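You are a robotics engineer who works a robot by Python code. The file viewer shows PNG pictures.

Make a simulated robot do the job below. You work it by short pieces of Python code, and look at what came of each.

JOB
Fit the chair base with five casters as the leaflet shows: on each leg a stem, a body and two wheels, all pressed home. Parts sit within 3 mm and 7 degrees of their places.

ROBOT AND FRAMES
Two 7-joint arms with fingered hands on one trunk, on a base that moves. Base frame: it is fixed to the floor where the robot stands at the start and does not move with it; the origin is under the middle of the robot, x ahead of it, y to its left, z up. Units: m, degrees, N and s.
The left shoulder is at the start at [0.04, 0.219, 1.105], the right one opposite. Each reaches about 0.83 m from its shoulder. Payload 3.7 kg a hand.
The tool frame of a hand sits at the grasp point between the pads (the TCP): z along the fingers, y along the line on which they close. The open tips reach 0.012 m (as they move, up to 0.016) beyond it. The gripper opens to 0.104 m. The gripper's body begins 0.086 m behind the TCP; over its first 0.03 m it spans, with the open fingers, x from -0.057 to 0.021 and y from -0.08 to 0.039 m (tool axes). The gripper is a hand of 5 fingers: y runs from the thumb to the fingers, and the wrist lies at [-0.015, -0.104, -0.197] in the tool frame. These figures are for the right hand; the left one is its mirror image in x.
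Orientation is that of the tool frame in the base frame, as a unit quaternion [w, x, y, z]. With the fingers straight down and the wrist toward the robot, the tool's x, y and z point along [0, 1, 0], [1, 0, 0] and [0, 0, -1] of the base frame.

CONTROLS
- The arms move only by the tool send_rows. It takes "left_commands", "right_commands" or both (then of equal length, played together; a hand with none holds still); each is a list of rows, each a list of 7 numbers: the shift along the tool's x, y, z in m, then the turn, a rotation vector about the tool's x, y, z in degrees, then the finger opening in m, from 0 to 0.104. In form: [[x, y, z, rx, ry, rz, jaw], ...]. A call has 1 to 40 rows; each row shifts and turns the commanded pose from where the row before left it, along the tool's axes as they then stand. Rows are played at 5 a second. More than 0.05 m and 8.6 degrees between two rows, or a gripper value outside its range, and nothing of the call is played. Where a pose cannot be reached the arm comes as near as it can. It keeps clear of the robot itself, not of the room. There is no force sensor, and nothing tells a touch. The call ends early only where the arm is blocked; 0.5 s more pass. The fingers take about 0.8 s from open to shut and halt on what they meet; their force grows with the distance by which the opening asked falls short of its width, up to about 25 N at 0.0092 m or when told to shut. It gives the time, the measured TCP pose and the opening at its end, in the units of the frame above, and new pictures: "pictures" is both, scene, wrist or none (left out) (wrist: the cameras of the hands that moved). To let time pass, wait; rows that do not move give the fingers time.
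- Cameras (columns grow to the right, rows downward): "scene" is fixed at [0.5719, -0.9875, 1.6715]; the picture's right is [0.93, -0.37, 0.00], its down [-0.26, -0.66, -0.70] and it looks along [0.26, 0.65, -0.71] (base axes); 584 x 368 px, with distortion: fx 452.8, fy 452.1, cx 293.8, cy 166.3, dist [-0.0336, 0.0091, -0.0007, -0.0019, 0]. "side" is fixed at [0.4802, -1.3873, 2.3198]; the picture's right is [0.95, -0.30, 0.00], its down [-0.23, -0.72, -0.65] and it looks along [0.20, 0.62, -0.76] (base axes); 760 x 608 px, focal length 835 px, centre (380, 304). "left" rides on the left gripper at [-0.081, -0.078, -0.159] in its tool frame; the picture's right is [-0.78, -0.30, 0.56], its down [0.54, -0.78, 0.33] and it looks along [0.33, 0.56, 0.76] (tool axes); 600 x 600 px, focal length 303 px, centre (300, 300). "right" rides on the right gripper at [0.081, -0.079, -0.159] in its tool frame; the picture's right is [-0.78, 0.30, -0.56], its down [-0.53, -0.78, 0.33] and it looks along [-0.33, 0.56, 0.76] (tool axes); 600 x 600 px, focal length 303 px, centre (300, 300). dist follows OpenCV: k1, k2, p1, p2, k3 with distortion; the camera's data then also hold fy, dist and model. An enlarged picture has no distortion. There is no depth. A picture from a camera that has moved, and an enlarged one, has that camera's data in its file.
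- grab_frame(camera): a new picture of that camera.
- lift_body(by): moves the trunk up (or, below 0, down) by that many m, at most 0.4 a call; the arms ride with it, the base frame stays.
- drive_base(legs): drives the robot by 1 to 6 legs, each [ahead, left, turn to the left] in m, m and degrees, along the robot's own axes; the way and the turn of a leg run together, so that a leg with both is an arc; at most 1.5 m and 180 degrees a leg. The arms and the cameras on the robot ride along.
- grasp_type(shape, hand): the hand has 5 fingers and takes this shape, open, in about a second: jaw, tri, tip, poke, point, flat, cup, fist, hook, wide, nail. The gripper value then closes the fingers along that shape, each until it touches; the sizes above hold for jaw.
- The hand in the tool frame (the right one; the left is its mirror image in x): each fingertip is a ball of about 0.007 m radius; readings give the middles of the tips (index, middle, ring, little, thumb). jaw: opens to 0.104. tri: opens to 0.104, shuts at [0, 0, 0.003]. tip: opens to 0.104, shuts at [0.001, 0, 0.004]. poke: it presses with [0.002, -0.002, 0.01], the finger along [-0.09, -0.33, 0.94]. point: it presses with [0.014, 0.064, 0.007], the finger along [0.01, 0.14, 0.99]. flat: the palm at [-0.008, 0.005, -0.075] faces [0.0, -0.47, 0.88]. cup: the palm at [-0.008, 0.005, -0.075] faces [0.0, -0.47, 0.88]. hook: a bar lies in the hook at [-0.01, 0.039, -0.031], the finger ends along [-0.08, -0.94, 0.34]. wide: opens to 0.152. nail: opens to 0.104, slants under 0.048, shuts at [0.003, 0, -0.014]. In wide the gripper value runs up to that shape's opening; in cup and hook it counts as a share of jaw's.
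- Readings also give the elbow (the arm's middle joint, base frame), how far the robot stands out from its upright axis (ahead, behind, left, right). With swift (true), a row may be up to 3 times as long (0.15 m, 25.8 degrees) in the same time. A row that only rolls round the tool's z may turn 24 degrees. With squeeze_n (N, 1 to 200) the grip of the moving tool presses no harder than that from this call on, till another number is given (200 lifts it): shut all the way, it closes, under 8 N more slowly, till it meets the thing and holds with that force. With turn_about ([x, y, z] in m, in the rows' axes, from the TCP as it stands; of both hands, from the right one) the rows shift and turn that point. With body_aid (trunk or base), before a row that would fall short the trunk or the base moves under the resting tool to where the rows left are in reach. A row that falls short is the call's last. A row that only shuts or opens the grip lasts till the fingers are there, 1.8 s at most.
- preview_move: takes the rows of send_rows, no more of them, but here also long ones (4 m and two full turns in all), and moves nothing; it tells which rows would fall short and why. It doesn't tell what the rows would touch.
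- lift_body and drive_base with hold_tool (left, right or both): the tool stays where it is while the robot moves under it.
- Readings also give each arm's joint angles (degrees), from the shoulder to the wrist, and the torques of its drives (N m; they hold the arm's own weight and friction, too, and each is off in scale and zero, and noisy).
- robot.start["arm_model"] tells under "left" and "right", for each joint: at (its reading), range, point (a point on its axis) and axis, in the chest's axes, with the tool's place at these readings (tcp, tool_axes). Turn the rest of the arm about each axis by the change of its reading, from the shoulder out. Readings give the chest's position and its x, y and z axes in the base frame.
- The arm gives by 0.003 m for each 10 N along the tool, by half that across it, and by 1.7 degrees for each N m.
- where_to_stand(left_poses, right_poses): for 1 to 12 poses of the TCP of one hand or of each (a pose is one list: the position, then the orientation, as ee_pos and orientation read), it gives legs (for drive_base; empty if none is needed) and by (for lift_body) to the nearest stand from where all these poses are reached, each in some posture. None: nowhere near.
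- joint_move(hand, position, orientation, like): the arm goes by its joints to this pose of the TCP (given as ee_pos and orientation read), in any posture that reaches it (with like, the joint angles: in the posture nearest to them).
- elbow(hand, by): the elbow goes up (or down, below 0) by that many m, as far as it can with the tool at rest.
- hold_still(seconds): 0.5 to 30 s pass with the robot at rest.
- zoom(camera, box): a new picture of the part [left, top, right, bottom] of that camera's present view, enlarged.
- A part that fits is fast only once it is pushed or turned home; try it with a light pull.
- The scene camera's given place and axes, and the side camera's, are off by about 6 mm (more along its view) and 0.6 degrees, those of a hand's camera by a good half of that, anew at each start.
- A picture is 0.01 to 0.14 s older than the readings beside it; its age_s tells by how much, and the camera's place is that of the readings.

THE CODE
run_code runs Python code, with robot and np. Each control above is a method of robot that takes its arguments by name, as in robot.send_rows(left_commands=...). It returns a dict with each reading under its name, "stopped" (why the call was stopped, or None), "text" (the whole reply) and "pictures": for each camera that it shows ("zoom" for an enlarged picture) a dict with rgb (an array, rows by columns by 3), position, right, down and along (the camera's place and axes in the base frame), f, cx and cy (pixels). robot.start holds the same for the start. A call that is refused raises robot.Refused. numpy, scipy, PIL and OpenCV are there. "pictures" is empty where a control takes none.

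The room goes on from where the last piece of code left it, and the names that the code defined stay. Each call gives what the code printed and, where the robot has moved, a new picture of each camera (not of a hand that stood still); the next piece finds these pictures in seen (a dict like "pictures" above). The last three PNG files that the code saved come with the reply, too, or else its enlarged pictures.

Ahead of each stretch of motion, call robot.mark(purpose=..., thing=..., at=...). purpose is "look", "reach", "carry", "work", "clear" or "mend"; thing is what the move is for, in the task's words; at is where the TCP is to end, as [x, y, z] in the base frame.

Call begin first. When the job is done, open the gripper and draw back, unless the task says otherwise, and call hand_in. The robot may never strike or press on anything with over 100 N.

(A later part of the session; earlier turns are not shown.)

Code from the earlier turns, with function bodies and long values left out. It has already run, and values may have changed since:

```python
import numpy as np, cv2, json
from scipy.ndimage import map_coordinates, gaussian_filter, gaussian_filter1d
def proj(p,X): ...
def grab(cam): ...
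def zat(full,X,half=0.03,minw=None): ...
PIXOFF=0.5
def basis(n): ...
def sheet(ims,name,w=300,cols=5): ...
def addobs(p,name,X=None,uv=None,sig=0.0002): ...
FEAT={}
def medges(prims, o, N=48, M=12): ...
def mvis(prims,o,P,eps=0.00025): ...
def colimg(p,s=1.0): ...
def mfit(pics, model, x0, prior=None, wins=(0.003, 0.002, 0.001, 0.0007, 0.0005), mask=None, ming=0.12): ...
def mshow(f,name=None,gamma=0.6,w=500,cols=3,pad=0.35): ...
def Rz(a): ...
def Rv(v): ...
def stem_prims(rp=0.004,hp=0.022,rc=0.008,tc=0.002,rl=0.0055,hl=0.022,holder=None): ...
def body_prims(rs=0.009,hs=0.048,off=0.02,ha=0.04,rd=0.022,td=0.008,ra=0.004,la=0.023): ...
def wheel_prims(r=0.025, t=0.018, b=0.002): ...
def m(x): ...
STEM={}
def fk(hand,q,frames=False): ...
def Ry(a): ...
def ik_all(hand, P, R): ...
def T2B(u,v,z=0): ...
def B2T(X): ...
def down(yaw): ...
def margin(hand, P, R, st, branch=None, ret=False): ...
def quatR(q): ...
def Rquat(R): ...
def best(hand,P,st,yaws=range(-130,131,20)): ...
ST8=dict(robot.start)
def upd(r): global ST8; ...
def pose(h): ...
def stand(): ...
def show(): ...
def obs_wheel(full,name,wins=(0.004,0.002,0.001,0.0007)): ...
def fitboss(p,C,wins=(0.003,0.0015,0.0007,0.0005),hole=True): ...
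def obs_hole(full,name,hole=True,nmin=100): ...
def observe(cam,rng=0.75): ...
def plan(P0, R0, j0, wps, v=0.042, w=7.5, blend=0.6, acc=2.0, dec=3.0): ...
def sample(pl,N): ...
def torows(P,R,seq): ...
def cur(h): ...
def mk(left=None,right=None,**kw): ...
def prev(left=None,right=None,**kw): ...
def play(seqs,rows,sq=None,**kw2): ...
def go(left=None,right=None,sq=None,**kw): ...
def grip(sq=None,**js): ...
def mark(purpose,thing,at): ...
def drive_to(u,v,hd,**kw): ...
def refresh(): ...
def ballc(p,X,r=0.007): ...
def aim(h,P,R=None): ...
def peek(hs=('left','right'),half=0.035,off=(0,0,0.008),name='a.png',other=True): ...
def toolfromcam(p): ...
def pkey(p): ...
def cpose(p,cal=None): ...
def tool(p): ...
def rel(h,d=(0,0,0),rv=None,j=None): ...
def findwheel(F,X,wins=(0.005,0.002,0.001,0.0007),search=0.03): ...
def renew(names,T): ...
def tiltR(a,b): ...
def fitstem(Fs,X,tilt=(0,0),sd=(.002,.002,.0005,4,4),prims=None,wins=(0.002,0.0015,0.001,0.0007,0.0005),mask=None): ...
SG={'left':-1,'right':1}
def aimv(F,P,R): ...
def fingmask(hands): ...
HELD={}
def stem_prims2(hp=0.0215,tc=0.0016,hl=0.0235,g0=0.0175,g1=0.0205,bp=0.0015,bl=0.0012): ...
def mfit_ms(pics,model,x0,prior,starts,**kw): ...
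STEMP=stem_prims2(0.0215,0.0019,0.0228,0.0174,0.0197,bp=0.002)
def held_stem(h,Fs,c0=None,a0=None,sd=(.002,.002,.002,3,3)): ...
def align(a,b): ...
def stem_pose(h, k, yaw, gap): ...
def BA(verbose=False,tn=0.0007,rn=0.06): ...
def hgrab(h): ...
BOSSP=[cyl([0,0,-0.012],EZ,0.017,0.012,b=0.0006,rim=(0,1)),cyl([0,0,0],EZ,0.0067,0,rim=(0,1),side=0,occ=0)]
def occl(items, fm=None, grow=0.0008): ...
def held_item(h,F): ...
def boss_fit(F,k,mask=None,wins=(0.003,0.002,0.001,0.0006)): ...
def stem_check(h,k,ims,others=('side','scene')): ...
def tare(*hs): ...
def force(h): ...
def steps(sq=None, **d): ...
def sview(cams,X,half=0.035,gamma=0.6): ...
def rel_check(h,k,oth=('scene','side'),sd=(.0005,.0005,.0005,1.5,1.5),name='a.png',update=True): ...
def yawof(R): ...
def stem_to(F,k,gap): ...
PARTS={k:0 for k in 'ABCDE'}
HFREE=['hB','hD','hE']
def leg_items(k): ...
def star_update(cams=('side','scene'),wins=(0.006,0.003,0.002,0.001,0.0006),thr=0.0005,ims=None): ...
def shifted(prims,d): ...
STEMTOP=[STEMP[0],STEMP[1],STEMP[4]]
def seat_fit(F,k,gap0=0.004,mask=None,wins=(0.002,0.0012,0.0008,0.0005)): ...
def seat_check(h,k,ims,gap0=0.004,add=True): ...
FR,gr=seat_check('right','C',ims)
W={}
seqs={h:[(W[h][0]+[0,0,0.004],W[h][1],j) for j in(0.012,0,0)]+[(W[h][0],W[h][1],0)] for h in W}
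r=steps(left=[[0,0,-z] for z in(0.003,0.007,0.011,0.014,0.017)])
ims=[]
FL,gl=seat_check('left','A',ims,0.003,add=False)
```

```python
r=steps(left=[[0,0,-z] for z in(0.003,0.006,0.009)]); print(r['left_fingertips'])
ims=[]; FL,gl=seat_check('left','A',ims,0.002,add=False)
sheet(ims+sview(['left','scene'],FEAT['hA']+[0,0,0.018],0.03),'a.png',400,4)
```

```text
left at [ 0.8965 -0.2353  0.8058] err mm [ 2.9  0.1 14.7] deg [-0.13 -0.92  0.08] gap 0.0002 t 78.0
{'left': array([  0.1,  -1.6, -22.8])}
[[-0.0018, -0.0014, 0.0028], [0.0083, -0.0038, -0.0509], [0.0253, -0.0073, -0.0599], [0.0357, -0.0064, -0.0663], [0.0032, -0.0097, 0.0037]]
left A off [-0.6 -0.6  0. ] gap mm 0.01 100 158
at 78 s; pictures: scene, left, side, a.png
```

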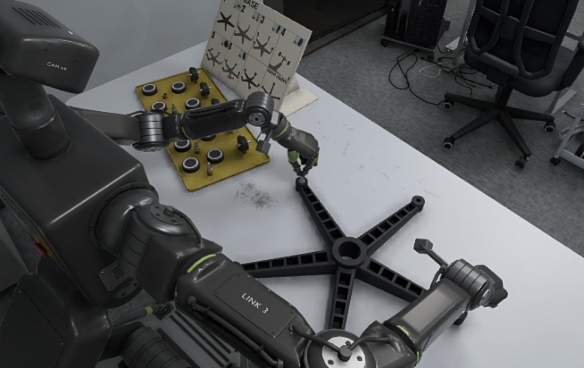

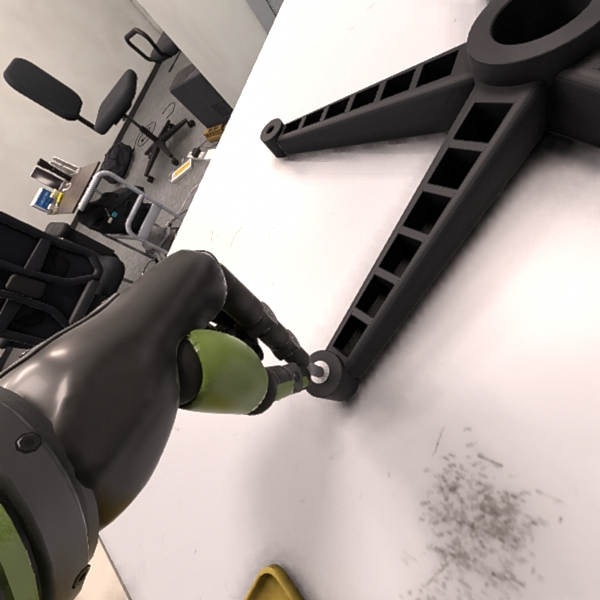

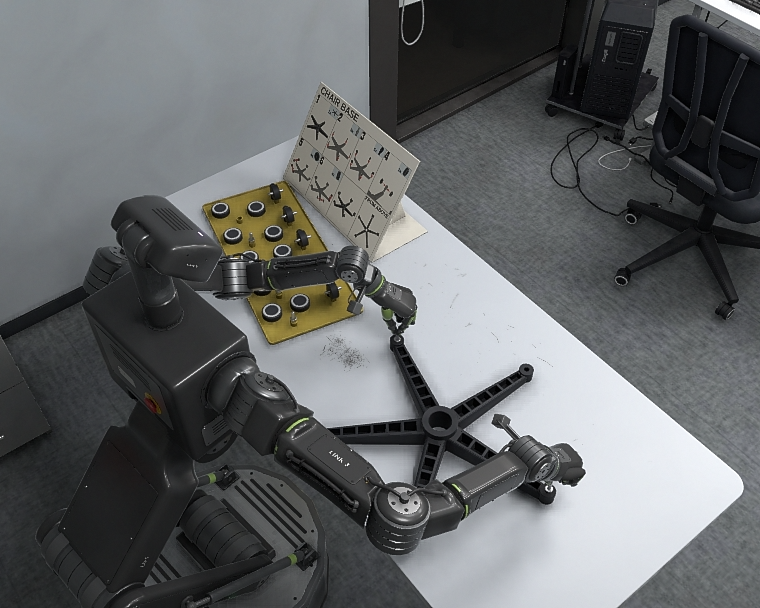

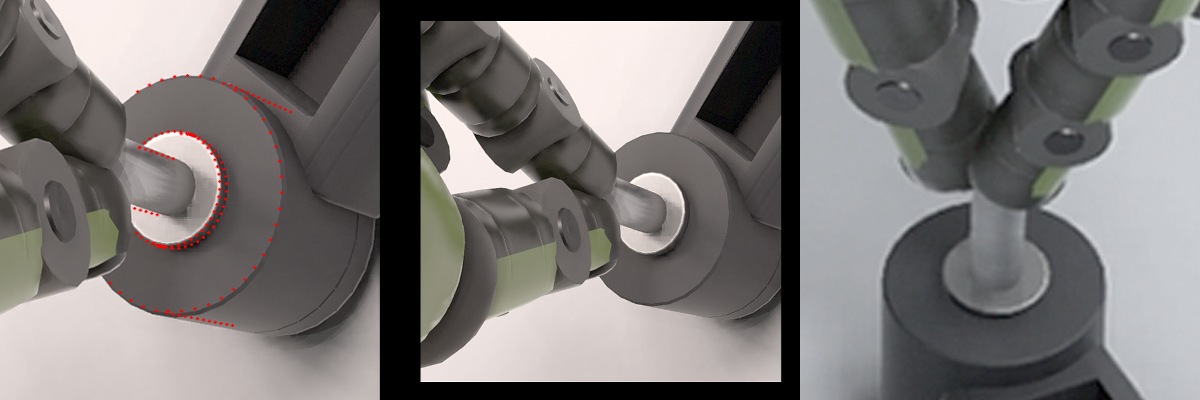

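```python
mark('work','stem',FEAT['hC']+[0,0,0.03])
r=steps(left=[[0,0,z] for z in(0.005,0.011,0.016,0.02,0.022,0.022,0.022)],right=[[0,0,-z] for z in(0.003,0.007,0.011,0.015,0.019,0.022,0.025)]); print(r['right_fingertips'])
ims=[]; FL,gl=seat_check('left','A',ims,0.001,add=False); FR,gr=seat_check('right','C',ims,0.002,add=False)
sheet(ims+sview(['right','side'],FEAT['hC']+[0,0,0.018],0.03),'a.png',400,4)
```

```text
left at [ 0.8934 -0.2343  0.8143] err mm [-0.2  1.1  1.2] deg [0.08 0.03 0.24] gap 0.0002 t 80.7
right at [ 1.0631 -0.6999  0.8038] err mm [-2.1  2.4  8.8] deg [ 0.19 -0.71 -0.37] gap 0.0002 t 80.7
{'left': array([ 1.2,  0.1, -2.6]), 'right': array([  6.4,  -2.7, -17.5])}
[[0.0043, -0.0093, -0.0015], [-0.0097, -0.0031, -0.0562], [-0.0254, -0.0048, -0.0643], [-0.0371, -0.0063, -0.0686], [-0.0061, 0.0039, -0.0008]]
left A off [-3.4 -2.3  0. ] gap mm 7.57 92 178
right C off [1.8 0.  0. ] gap mm 6.88 66 94
at 84 s; pictures: scene, right, left, side, a.png
```

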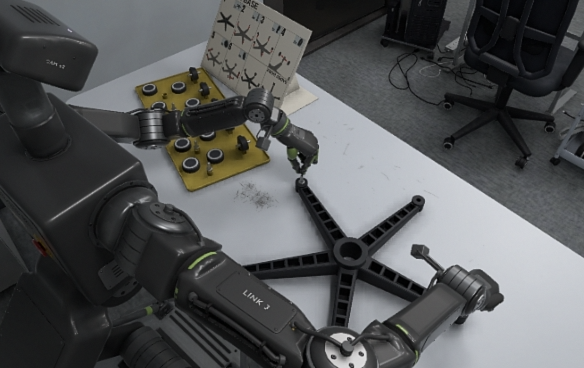

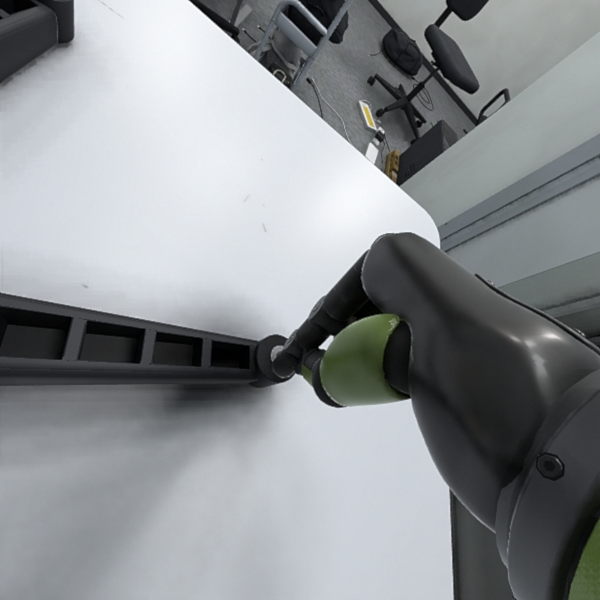

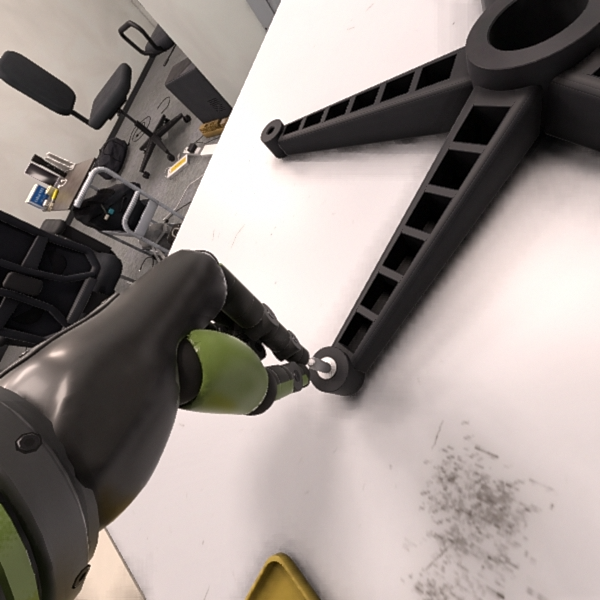

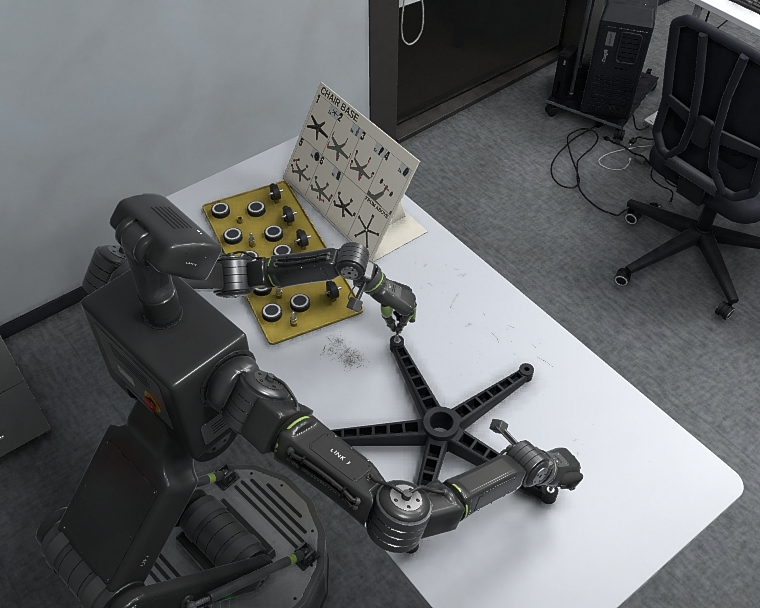

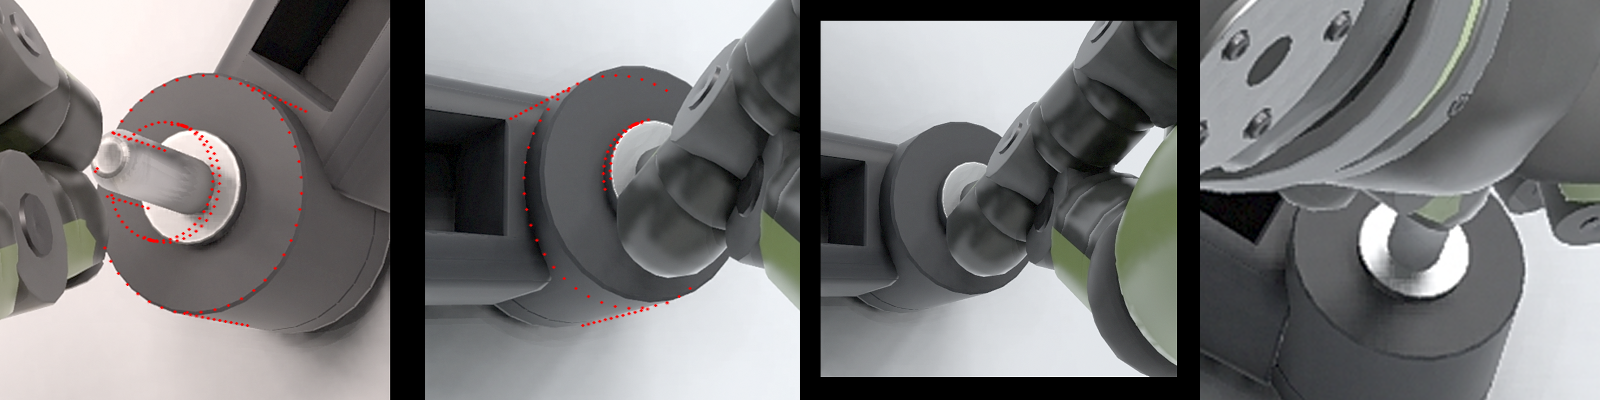

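```python
mark('clear','stem',FEAT['hC']+[0,0,0.06])
seqs={'right':[rel('right',(0,0,z),j=j) for z,j in((0.006,0),(0.014,0),(0.023,0),(0.033,0.012),(0.04,0.024),(0.043,0.03))],'left':[rel('left',j=j) for j in(0,0,0.006,0.012,0.02,0.022)]}
r=play(seqs,{h:torows(*cur(h),seqs[h]) for h in seqs},sq=8)
def leg_items(k):
    X=FEAT['h'+k]; it=[]
    if PARTS[k]>=1: it.append((STEMP[:2],np.eye(3),X+[0,0,0.002]))
    return it
def coarse(p,prims,R,t,rng=0.012,step=0.0012,mask=None):
    # grid search of the xy place by edge strength
    o,_=cpose(p); ol=(o-t)@R; P,T=medges(prims,ol); v=mvis(prims,ol,P); W=(P@R.T+t)[v]; T=(T@R.T)[v]
    uv=proj(p,W); d=proj(p,W+1e-4*T)-uv; n=np.c_[-d[:,1],d[:,0]]; n/=np.linalg.norm(n,axis=1)[:,None]+1e-12
    sc=p['f']/np.linalg.norm(t-o); g=gaussian_filter(np.sqrt(p['rgb'].astype(float).mean(2)+4),max(1,sc*step*0.45)); gy,gx=np.gradient(g)
    best=(-1,None); gs=np.arange(-rng,rng+1e-9,step); cap=np.percentile(np.hypot(gx,gy),93)
    for a in gs:
        for b in gs:
            u=proj(p,W+[a,b,0])-PIXOFF; c=[u[:,1],u[:,0]]
            s=np.minimum(np.abs(map_coordinates(gx,c,order=1)*n[:,0]+map_coordinates(gy,c,order=1)*n[:,1]),cap).mean()
            if s>best[0]: best=(s,np.array([a,b,0]))
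    return t+best[1]
HOMEP=BOSSP[:1]+shifted(STEMTOP,[0,0,0.0019])
def legprims(k): return BOSSP if PARTS[k]==0 else HOMEP
def leg_fit(F,k,rng=0.0,mask=None,X=None,wins=(0.002,0.0012,0.0008,0.0005)):
    X=FEAT['h'+k] if X is None else X; p=zat(F,X+[0,0,0.006],0.032+rng)
    if p is None: return None
    if rng: X=coarse(p,legprims(k),np.eye(3),X,rng)
    return mfit([p],lambda x:(legprims(k),np.eye(3),np.r_[x,X[2]]),X[:2],[.003,.003],mask=mask,wins=wins,ming=0.06)
def star_update(cams=('side','scene'),rng=0.008,thr=0.0005,ims=None,legs='ABCDE',q=0.6):
    M=[]
    for c in cams:
        F=grab(c)
        for k in legs:
            f=leg_fit(F,k,rng)
            if f is None: continue
            ok=f['n']>=q*f['N'] and f['n']>=50
            if ok: M.append((c,k,f))
            if ims is not None: ims+=mshow(f,w=200)
            print(c,k,((f['x']-FEAT['h'+k][:2])*1000).round(1),f['n'],f['N'],'' if ok else 'x',end=' | ')
    print()
    if len({m[1] for m in M})<2: print('too few'); return
    a=np.array([complex(*FEAT['h'+k][:2]) for c,k,f in M]); b=np.array([complex(*f['x']) for c,k,f in M])
    s=np.vdot(a-a.mean(),b-b.mean()); s/=abs(s); T=lambda X:(lambda z:np.array([z.real,z.imag,X[2]]))((complex(*X[:2])-a.mean())*s+b.mean())
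    d=np.array([T(FEAT['h'+k])-FEAT['h'+k] for k in 'ABCDE']); print('star moved',(np.linalg.norm(d,axis=1)*1000).round(1),'turn',np.degrees(np.angle(s)).round(2),'resid',(np.abs((a-a.mean())*s+b.mean()-b)*1000).round(1))
    if np.linalg.norm(d,axis=1).max()>thr:
        renew(['h'+k for k in 'ABCDE'],T)
        for c,k,f in M: addobs(f['pics'][0],'h'+k,np.r_[f['x'],FEAT['h'+k][2]],sig=0.0002)
        return True
ims=[]; star_update(ims=ims,legs='ABC'); sheet(ims,'b.png',200,6)
ims=[]; FL,gl=seat_check('left','A',ims,0.0); FR,gr=seat_check('right','C',ims,0.0); BA(); sheet(ims,'a.png',400,2)
```

```text
right at [ 1.0637 -0.7011  0.8366] err mm [-1.5  1.2 -1.4] deg [ 0.03 -0.16 -0.14] gap 0.0293 t 85.6
left at [ 0.8945 -0.2324  0.8124] err mm [ 0.9  3.  -0.7] deg [0.12 0.19 0.08] gap 0.0228 t 85.6
side A [-1.5 -2.1] 179 283  | side B [0.8 0.7] 85 120  | side C [ 4.9 -0.3] 184 285  | scene A [-1.4 -2.1] 179 282  | scene B [0.8 0.9] 90 120  | scene C [ 4.8 -0.2] 102 284 x | 
star moved [2.8 1.2 4.6 6.3 5.6] turn 0.74 resid [0.3 0.2 0.3 0.2 0.1]
left A off [-1.4 -0.6  0. ] gap mm 0.97 190 275
right C off [-0.3 -1.1  0. ] gap mm 1.56 190 278
at 86 s; pictures: scene, right, left, side, b.png, a.png
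```

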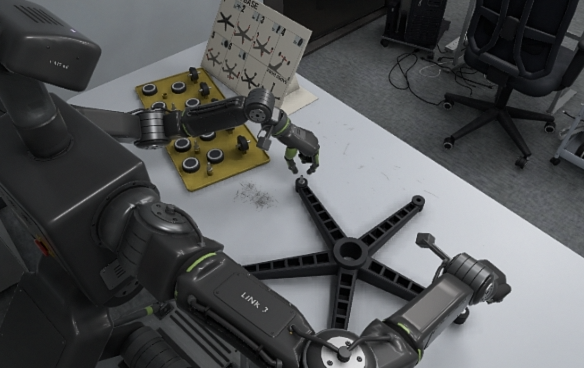

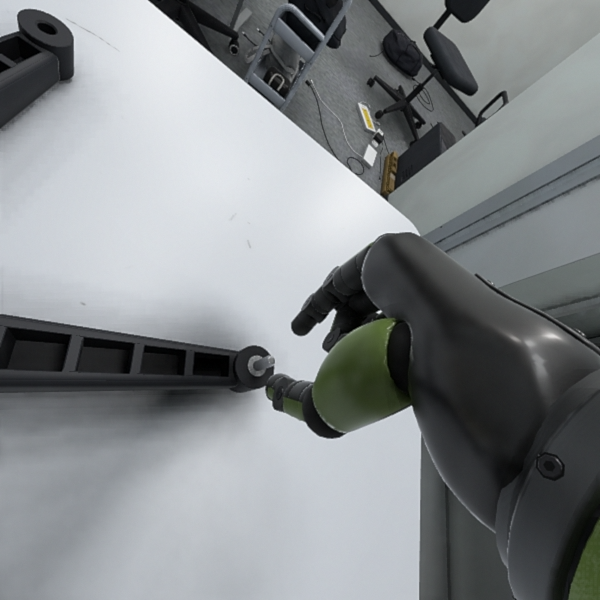

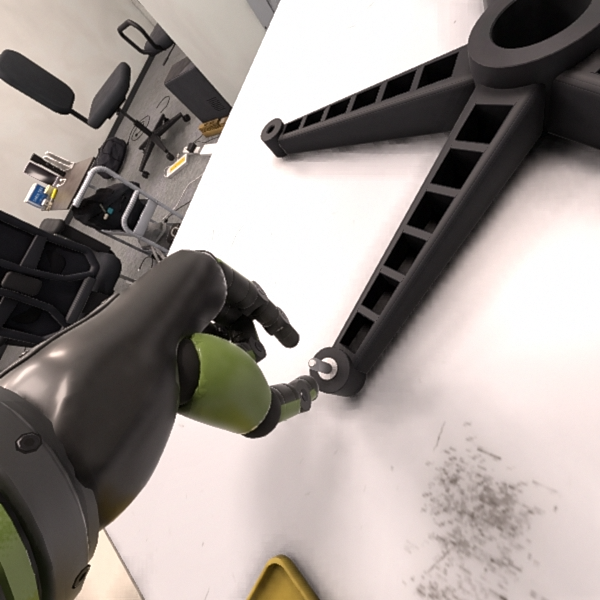

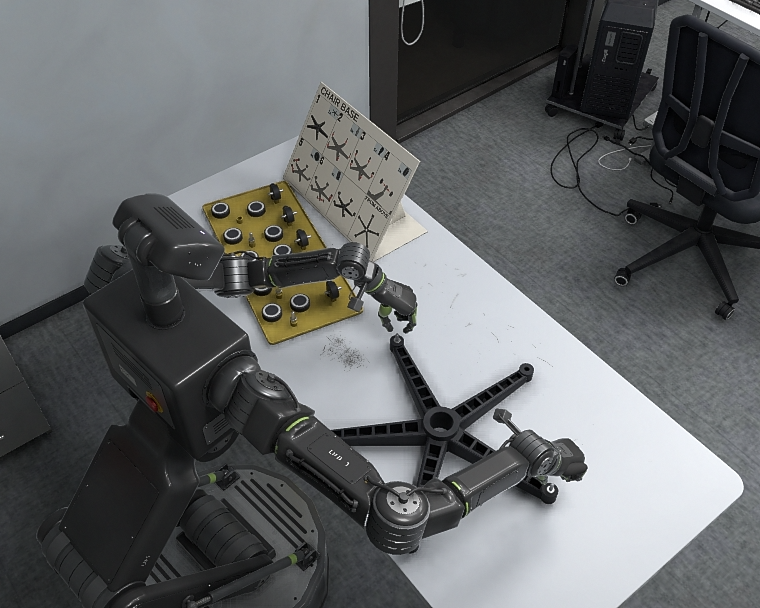

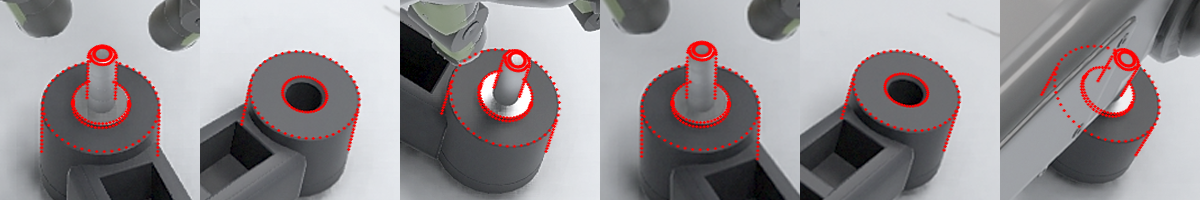

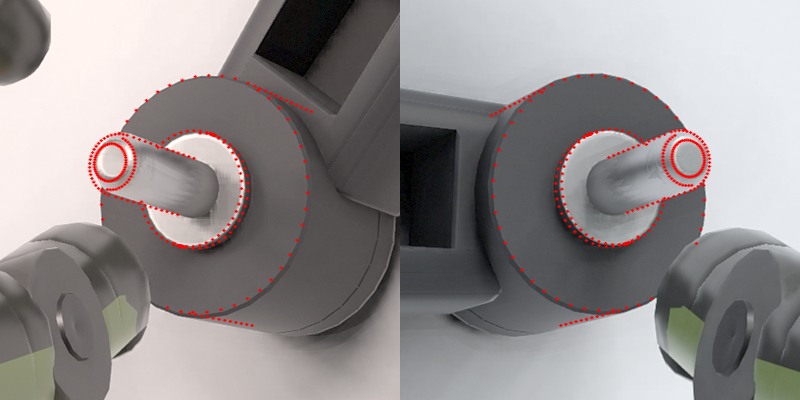

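```python
Pm,Rm=tool(FL); R=down(yawof(Rm)); P,Rc=aimv(FL,FEAT['hA']+[0,0,0.014]-R@np.array([-0.0006,0,0.0035]),R)
mark('work','stem',P)
r=go([(P+[0,0,0.012],Rc,0.022),(P,Rc,0.02)],v=0.01,blend=0.3); r=grip(sq=7,left=0); tare('left')
r=steps(left=[[0,0,z] for z in(0.002,0.004,0.005)])
ims=[]; FL,gl=seat_check('left','A',ims,0.001,add=False)
sheet(ims+sview(['left','scene'],FEAT['hA']+[0,0,0.006],0.035),'a.png',450,3)
```

```text
left at [ 0.8932 -0.2353  0.7923] err mm [ 2.1  2.  -0.6] deg [0.09 0.18 0.08] gap 0.0167 t 86.9
left at [ 0.8935 -0.2356  0.7921] err mm [ 2.4  1.7 -0.8] deg [0.09 0.18 0.08] gap 0.0031 t 88.2
left at [ 0.8913 -0.2362  0.794 ] err mm [ 0.2  1.1 -3.9] deg [0.03 0.27 0.08] gap 0.0027 t 89.1
{'left': array([ 0.9, -0. ,  6.4])}
left A off [-1.8 -0.4  0. ] gap mm 0.71 125 176
at 89 s; pictures: scene, left, side, a.png
```

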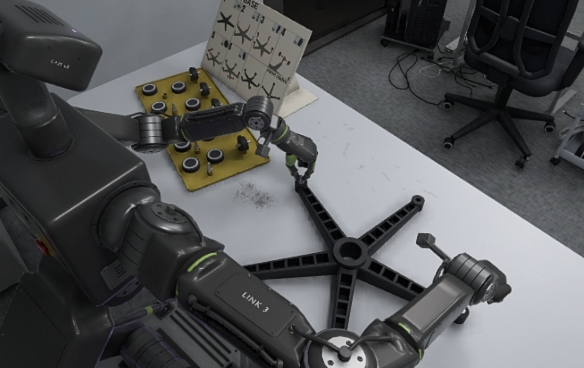

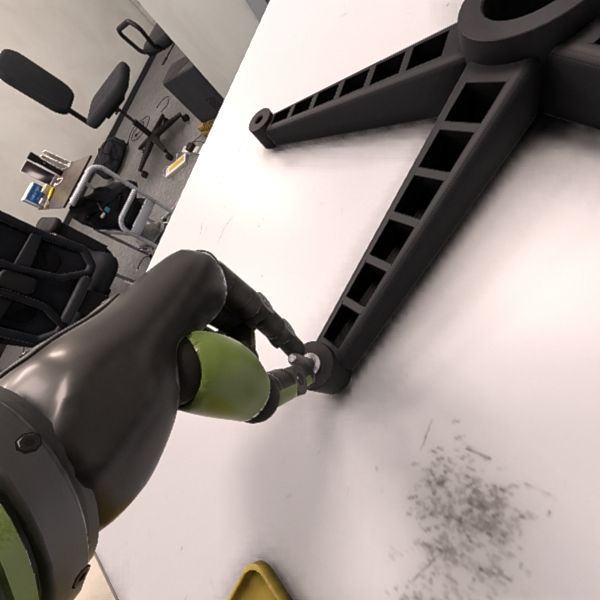

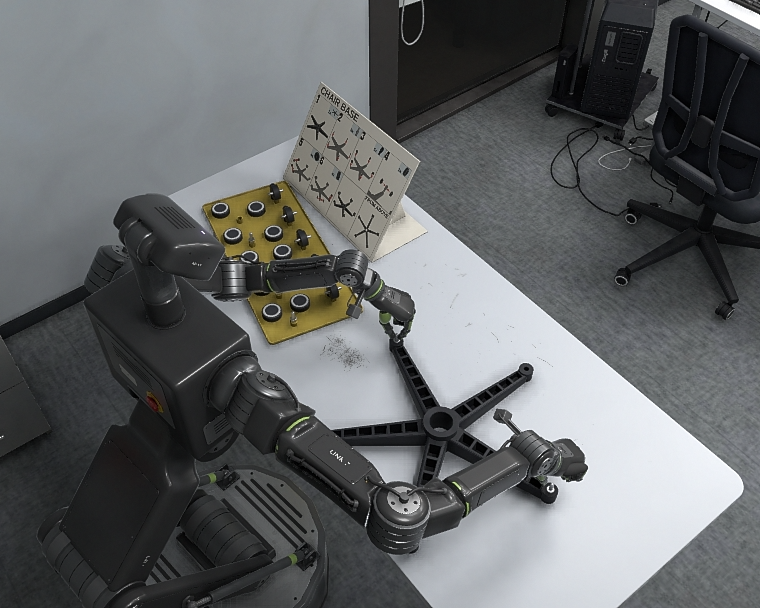

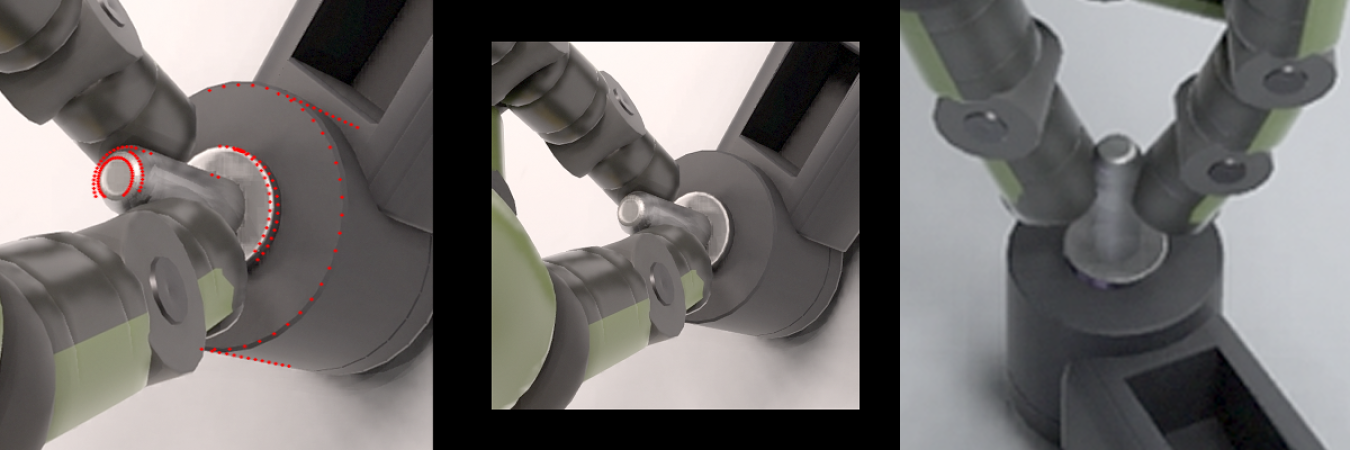

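```python
refresh()
def pinch_pose(h,X,yaw):
    R=down(yaw); return X+[0,0,0.009]-R@np.array([0.0008*SG[h],0,0.0035]),R
Pl,Rl=pinch_pose('left',STEM[3],-15); Pr,Rr_=pinch_pose('right',STEM[1],88)
print(margin('left',Pl,Rl,stand(),-1,True),margin('right',Pr,Rr_,stand(),1,True))
mark('clear','stem',cur('left')[0]+[0,0,0.04])
seqs={'left':[rel('left',(0,0,z),j=j) for z,j in((-0.003,0.008),(-0.003,0.02),(0.002,0.03))]}
r=play(seqs,{'left':torows(*cur('left'),seqs['left'])})
L=[rel('left',(0,0,0.06),j=0.03),(cur('left')[0]+[-0.04,0.07,0.1],None,None),(Pl+[0,0,0.09],Rl,None),(Pl+[0,0,0.03],Rl,None),(Pl,Rl,0.03)]
Rr=[rel('right',(-0.02,0.04,0.04),j=0.03),(np.array([0.86,-0.33,0.89]),down(50),None),(Pr+[0.005,-0.02,0.08],Rr_,None),(Pr+[0,0,0.03],Rr_,None),(Pr,Rr_,0.03)]
r=prev(L,Rr,dec=5)
```

```text
(np.float64(59.791017592927915), array([ 40.3352,  69.2499, -47.6504,  84.209 ,  98.9867, -53.7034, -42.5932])) (np.float64(19.307520763119783), array([  70.6368,   -3.6925,  -91.3321,   80.6427, -127.3437,   54.1033, -148.56  ]))
left at [ 0.8917 -0.2367  0.7988] err mm [ 0.6  0.6 -1.1] deg [0.09 0.18 0.08] gap 0.0288 t 90.8
25 rows: every row is in reach
left fingertips at the last pose, as now bent (base frame): [[0.657, 0.202, 0.777], [0.634, 0.218, 0.829], [0.635, 0.234, 0.837], [0.637, 0.245, 0.844], [0.613, 0.214, 0.778]]
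right fingertips at the last pose, as now bent (base frame): [[0.663, 0.031, 0.78], [0.671, 0.005, 0.831], [0.687, 0.001, 0.839], [0.698, 0.0, 0.846], [0.661, -0.014, 0.78]]
at 91 s; pictures: scene, left, side
```

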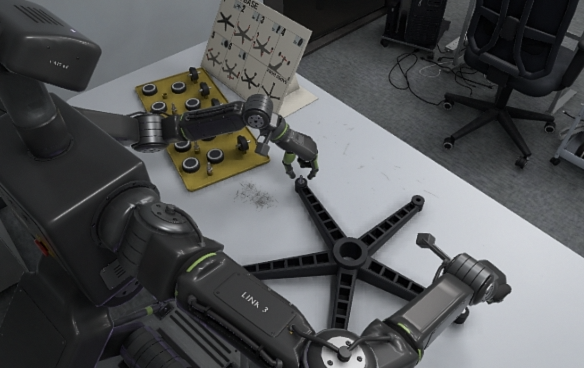

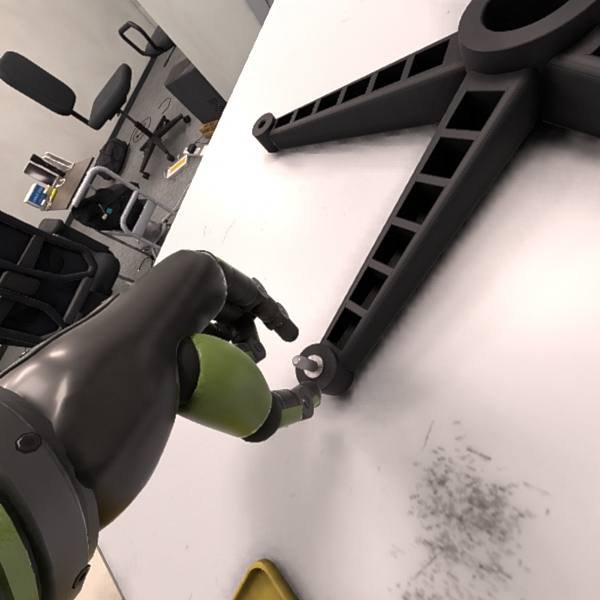

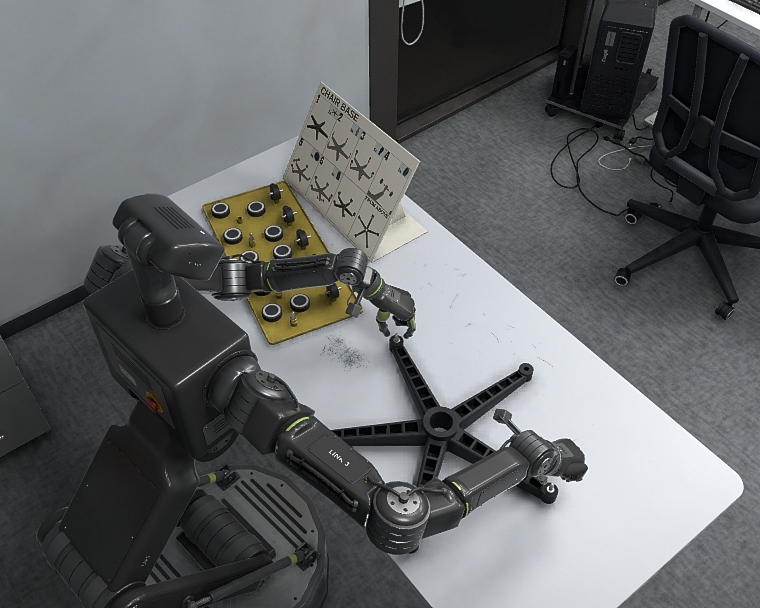

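```python
mark('reach','stems',Pr)
r=go(L,Rr,dec=6); show()
def stem_aim(hk):
    Fs={h:hgrab(h) for h in('left','right')}
    for h in hk: observe(h,0.42)
    BA(); refresh(); ims=[]; out={}
    for h,k in hk.items():
        F=Fs[h]; P,R=tool(F); m=fingmask([(P,R,ST8[h+'_fingertips'],[0,4])])
        f=fitstem([Fs[g] for g in hk],STEM[k],sd=(.0015,.0015,.0003,1,1),prims=STEMTOP,mask=m); ims+=mshow(f,w=400,pad=0.6)
        X=f['x'][:3]; Pt,_=pinch_pose(h,X,yawof(R)); out[h]=Pt-P
        print(h,'stem',f['x'],((X-STEM[k])*1000).round(1),f['n'],f['N'],'move',(out[h]*1000).round(1))
    sheet(ims,'a.png',400,4); return out
D=stem_aim({'left':3,'right':1})
```

```text
left at [0.6353 0.207  0.7822] err mm [ 0.4  0.3 -1. ] deg [-0.55  0.15  0.21] gap 0.0292 t 97.1
right at [0.6622 0.0095 0.7834] err mm [-0.3  1.4  0.3] deg [-0.   -0.23  0.17] gap 0.0309 t 97.1
left [0.6353 0.207  0.7822] yaw -14.8 z [-0.003 -0.01  -1.   ] gap 0.0292 q [22.3, 53.8, -11.0, 85.3, 79.1, -72.3, -41.6]
right [0.6622 0.0095 0.7834] yaw 88.2 z [ 0.004 -0.    -1.   ] gap 0.0309 q [68.4, -3.0, -88.5, 81.9, -129.4, 56.3, -150.1]
t 97.1 chest [0.3883, -0.368, 1.1073]
left wn1(-0.7,0.7) wn2(-0.3,-0.1) wf2(-1.1,-0.1) wn3(-0.2,-0.5)
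right wn0(-0.2,-0.7) wn2(-1.1,-0.5) wf3(-1.1,-0.2)
left stem [ 0.6356  0.2055  0.7707 -1.1704  0.2157] [ 0.6 -0.  -0. ] 331 428 move [ 1.2 -0.4  0.1]
right stem [0.6625 0.0075 0.7706 0.2853 0.1215] [ 0.4 -0.3 -0. ] 321 427 move [ 0.7 -1.9 -0.2]
at 97 s; pictures: scene, right, left, side, a.png
```

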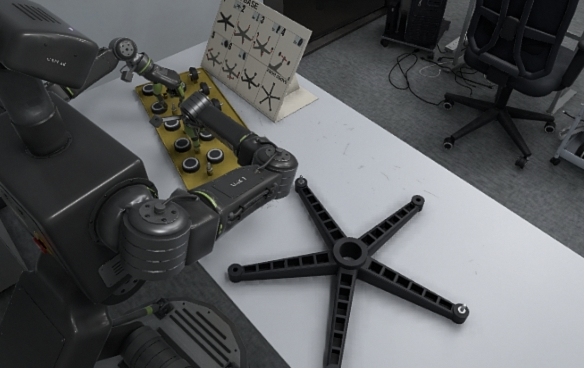

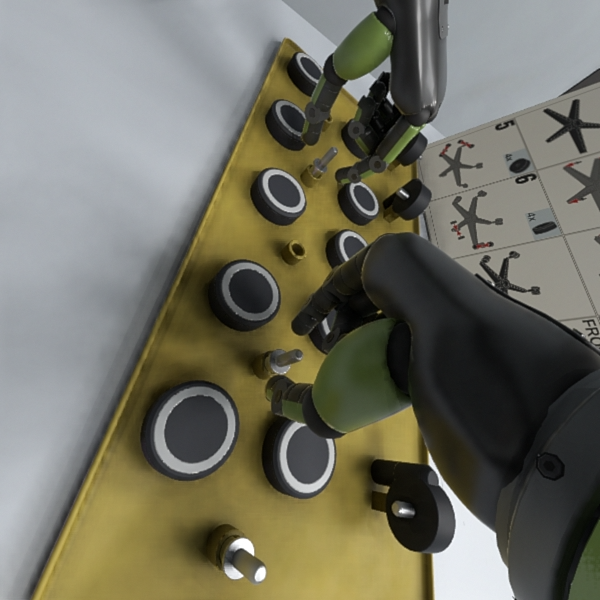

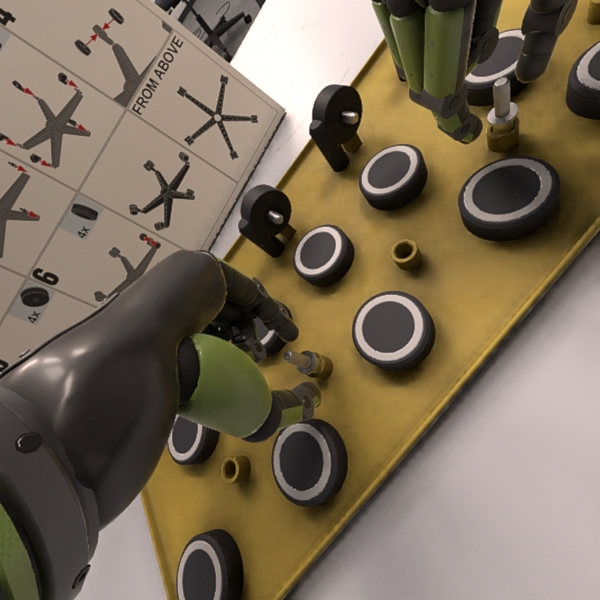

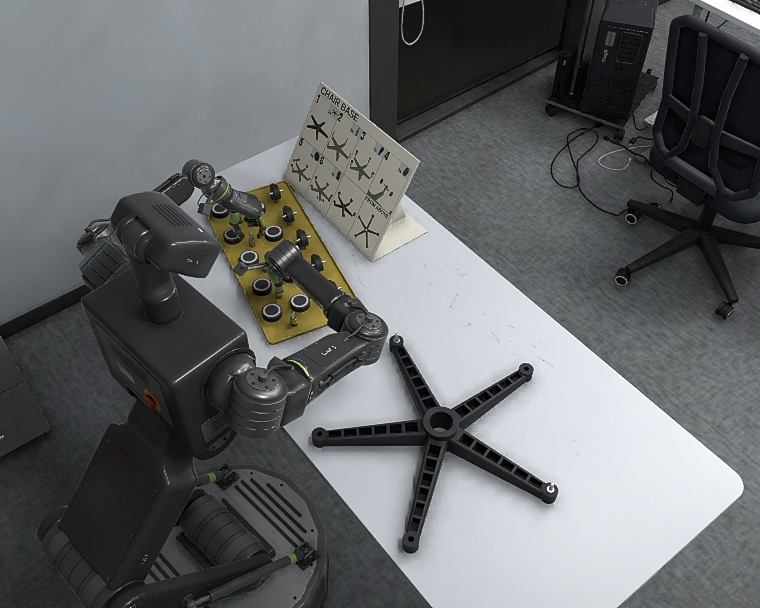

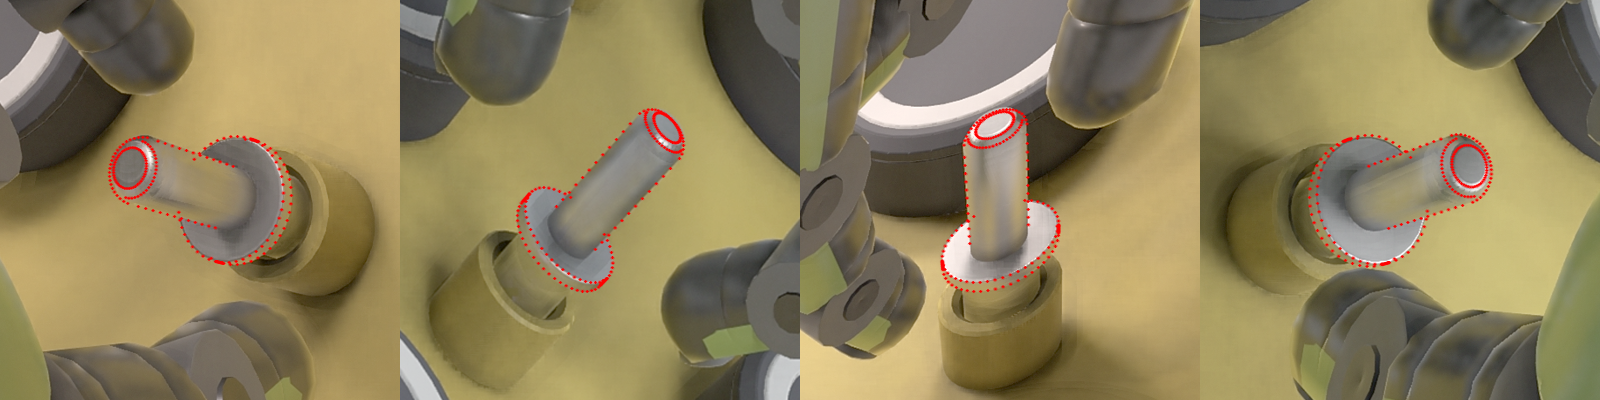

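```python
star_update(rng=0.003,thr=0.0003)
def pick_close(D,sq=8,lift=(0.004,0.011,0.019,0.03,0.046,0.062,0.074,0.08),thing='stems',j1=0.02):
    seqs={h:[rel(h,D[h],j=j1),rel(h,D[h],j=j1*0.75),rel(h,D[h],j=0)] for h in D}
    r=play(seqs,{h:torows(*cur(h),seqs[h]) for h in seqs},sq=sq)
    for h in D: print(h,np.array(r[h+'_fingertips'])[[0,4]].tolist())
    return r
def lift(hs,zs=(0.004,0.011,0.019,0.03,0.046,0.062,0.074,0.08),thing='stems'):
    mark('carry',thing,cur(hs[-1])[0]+[0,0,zs[-1]])
    seqs={h:[rel(h,(0,0,z),j=0) for z in zs] for h in hs}
    return play(seqs,{h:torows(*cur(h),seqs[h]) for h in seqs})
r=pick_close(D)
ok=all(0.0015<r[h+'_finger_gap']<0.008 for h in D)
if ok:
    r=lift(['left','right']); FL=hgrab('left');FR=hgrab('right'); observe('left',0.42);observe('right',0.42);BA(); ims=[]
    for h in('left','right'):
        c,a,f=held_stem(h,[FL,FR]); HELD[h]=(c,a); ims+=mshow(f,w=400,pad=0.15)
    sheet(ims,'a.png',400,4)
else: peek()
```

```text
side A [-1.3  0.2] 164 283 x | side B [-0.7  0.7] 91 120  | side C [0.  0.6] 181 285  | side D [-0.4 -1.2] 85 120  | side E [-1.  -0.9] 80 120  | scene A [-1.3  0.3] 149 282 x | scene B [-0.6  0.8] 89 120  | scene C [0.2 0.6] 161 284 x | scene E [-1.  -0.8] 74 120  | 
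star moved [1.5 1.2 0.4 0.6 1.3] turn 0.18 resid [0.3 0.2 0.8 0.1 0.4 0.2]
left at [0.6365 0.2062 0.7822] err mm [ 0.4 -0.1 -1.1] deg [-0.55  0.15  0.21] gap 0.0042 t 99.5
right at [0.6623 0.0073 0.7825] err mm [-0.8  1.1 -0.5] deg [-0.   -0.23  0.17] gap 0.005 t 99.5
left [[-0.0016, 0.0078, 0.0035], [-0.0002, -0.009, 0.0031]]
right [[0.0015, 0.0073, 0.0044], [0.0, -0.0106, 0.0037]]
left at [0.6366 0.2082 0.8616] err mm [ 0.5  1.9 -1.7] deg [-0.55  0.15  0.21] gap 0.0042 t 101.7
right at [0.6633 0.0074 0.8626] err mm [ 0.2  1.2 -0.4] deg [-0.   -0.23  0.17] gap 0.006 t 101.7
left wf0(0.2,0.9) wn1(0.0,0.8) wf1(-0.5,0.7) wn2(0.1,0.3) wf2(-0.4,0.3) wn3(-0.0,-0.3) wn4(0.1,-0.7)
right wn0(-0.1,0.0) wf0(0.6,-0.6) wn1(-0.1,0.1) wn2(-0.2,0.1) wf2(-0.2,0.1) wn3(-0.3,0.2) wf3(-0.2,0.2)
left collar in tool [-1.05 -0.91 12.  ] axis [ 0.005  0.024 -1.   ] tip [-1.18 -1.46 34.99] 400 510
right collar in tool [ 0.49 -0.77 11.64] axis [-0.057 -0.027 -0.998] tip [ 1.81 -0.15 34.6 ] 440 501
at 102 s; pictures: scene, right, left, side, a.png
```

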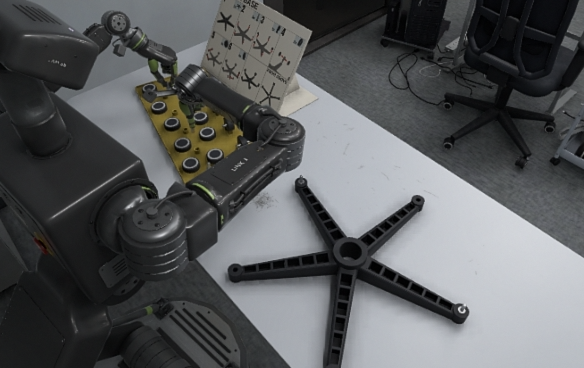

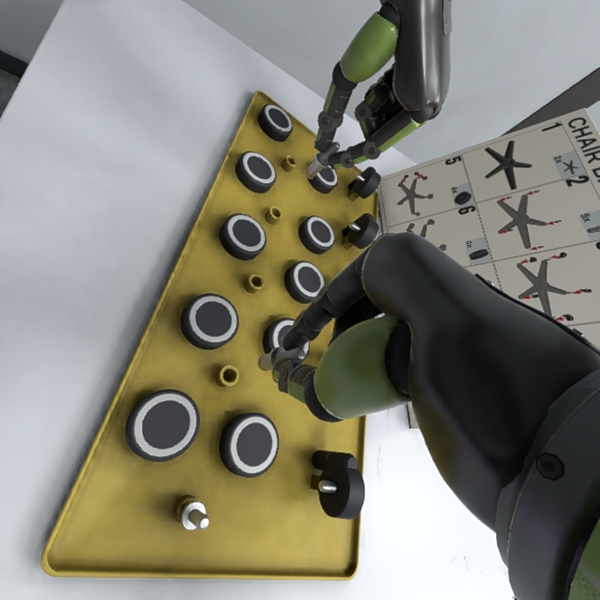

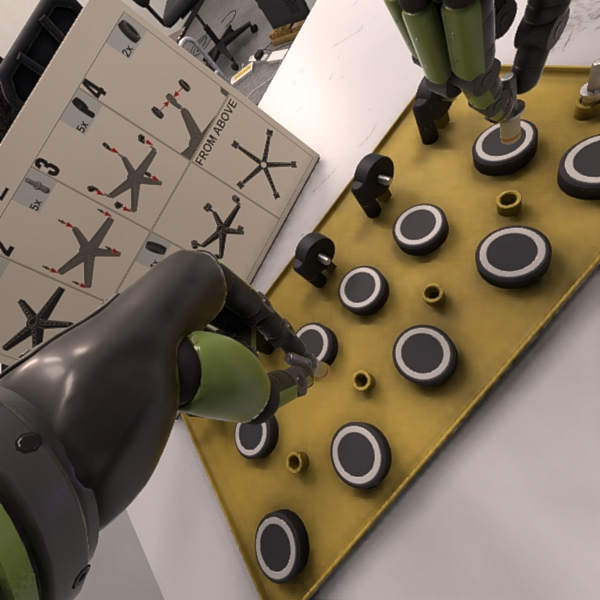

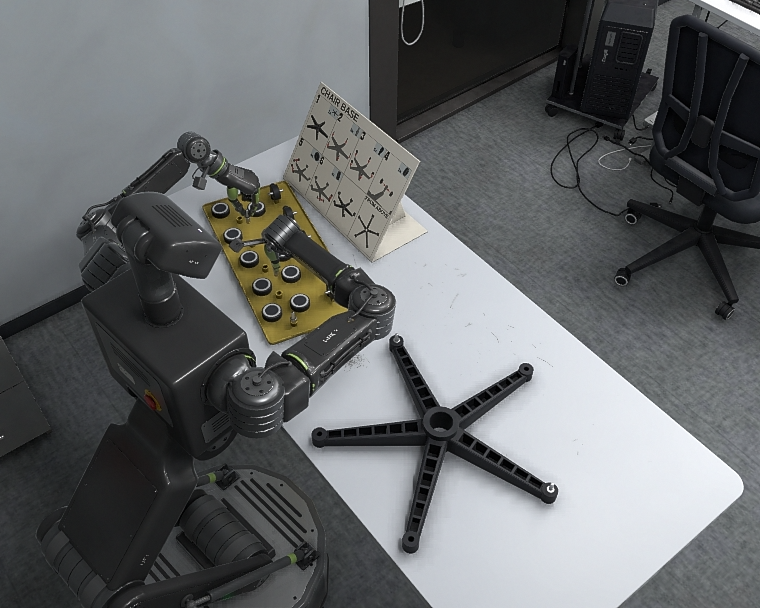

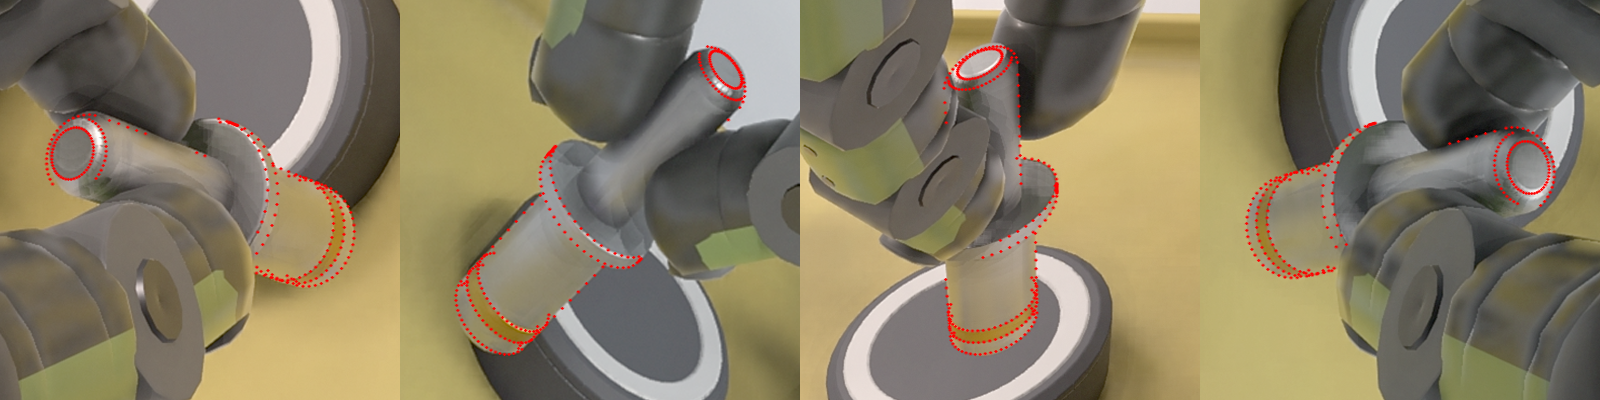

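```python
for y in(-70,-85,-100,-115): print(y,margin('left',*stem_pose('left','E',y,0.005),stand(),-1,True))
for y in(10,25,40,55): print(y,margin('right',*stem_pose('right','B',y,0.005),stand(),1,True))
Pl,Rl=stem_pose('left','E',-95,0.005); Pr,Rr_=stem_pose('right','B',35,0.005)
L=[(np.array([0.66,0.10,0.875]),down(-30),0),(np.array([0.68,-0.2,0.875]),down(-75),0),(Pl+[0.005,0.03,0.05],Rl,0),(Pl+[0,0,0.022],Rl,0),(Pl,Rl,0)]
Rr=[(np.array([0.76,-0.1,0.885]),down(72),0),(Pr+[-0.04,0.03,0.05],Rr_,0),(Pr+[0,0,0.022],Rr_,0),(Pr,Rr_,0)]
r=prev(L,Rr,dec=6)
```

```text
-70 (np.float64(23.790831615589184), array([ 64.7682,   0.7908, -90.6555, 114.4041,  56.4862, -62.2529,  15.4486]))
-85 (np.float64(23.10883238484746), array([ 65.6305,   0.1088, -89.2102, 108.7943,  71.0695, -60.2275,  -7.0321]))
-100 (np.float64(20.799653221585544), array([ 68.9012,  -2.2003, -90.2769, 102.1072,  86.3706, -60.2018, -28.4285]))
-115 (np.float64(17.1319601833207), array([ 68.4923,  -5.868 , -88.7886,  94.7529,  96.1354, -67.5407, -47.9289]))
10 (np.float64(38.95871275591594), array([  88.8302,   42.7694, -107.6571,   59.4911, -109.8391,   48.1977, -133.0413]))
25 (np.float64(18.132134604767487), array([ 96.6006,  -4.8679, 125.3397,  57.9143,  96.9332,  40.6624, 116.054 ]))
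40 (np.float64(21.98705690612863), array([ 94.6128,  -1.0129, 123.0521,  52.8231, 101.7065,  50.5056, 101.8309]))
55 (np.float64(31.508758981731404), array([  89.1532,   41.6707, -113.3786,   43.5088,  -52.6244,   41.8253,  140.0561]))
21 rows: right hand would fall short: row 20 (row 20: joint 7 at its end (1 is at the shoulder); short by 0.004 m and 0.0 degrees; another posture of the arm reaches the last pose; with body_aid the robot looks for a place from which the rows are in reach)
left fingertips at the last pose, as now bent (base frame): [[0.652, -0.437, 0.813], [0.662, -0.425, 0.875], [0.679, -0.424, 0.882], [0.691, -0.424, 0.887], [0.654, -0.419, 0.813]]
right fingertips at the last pose, as now bent (base frame): [[1.155, -0.396, 0.812], [1.15, -0.408, 0.871], [1.158, -0.423, 0.879], [1.164, -0.431, 0.886], [1.14, -0.409, 0.814]]
at 102 s; pictures: scene, side
```

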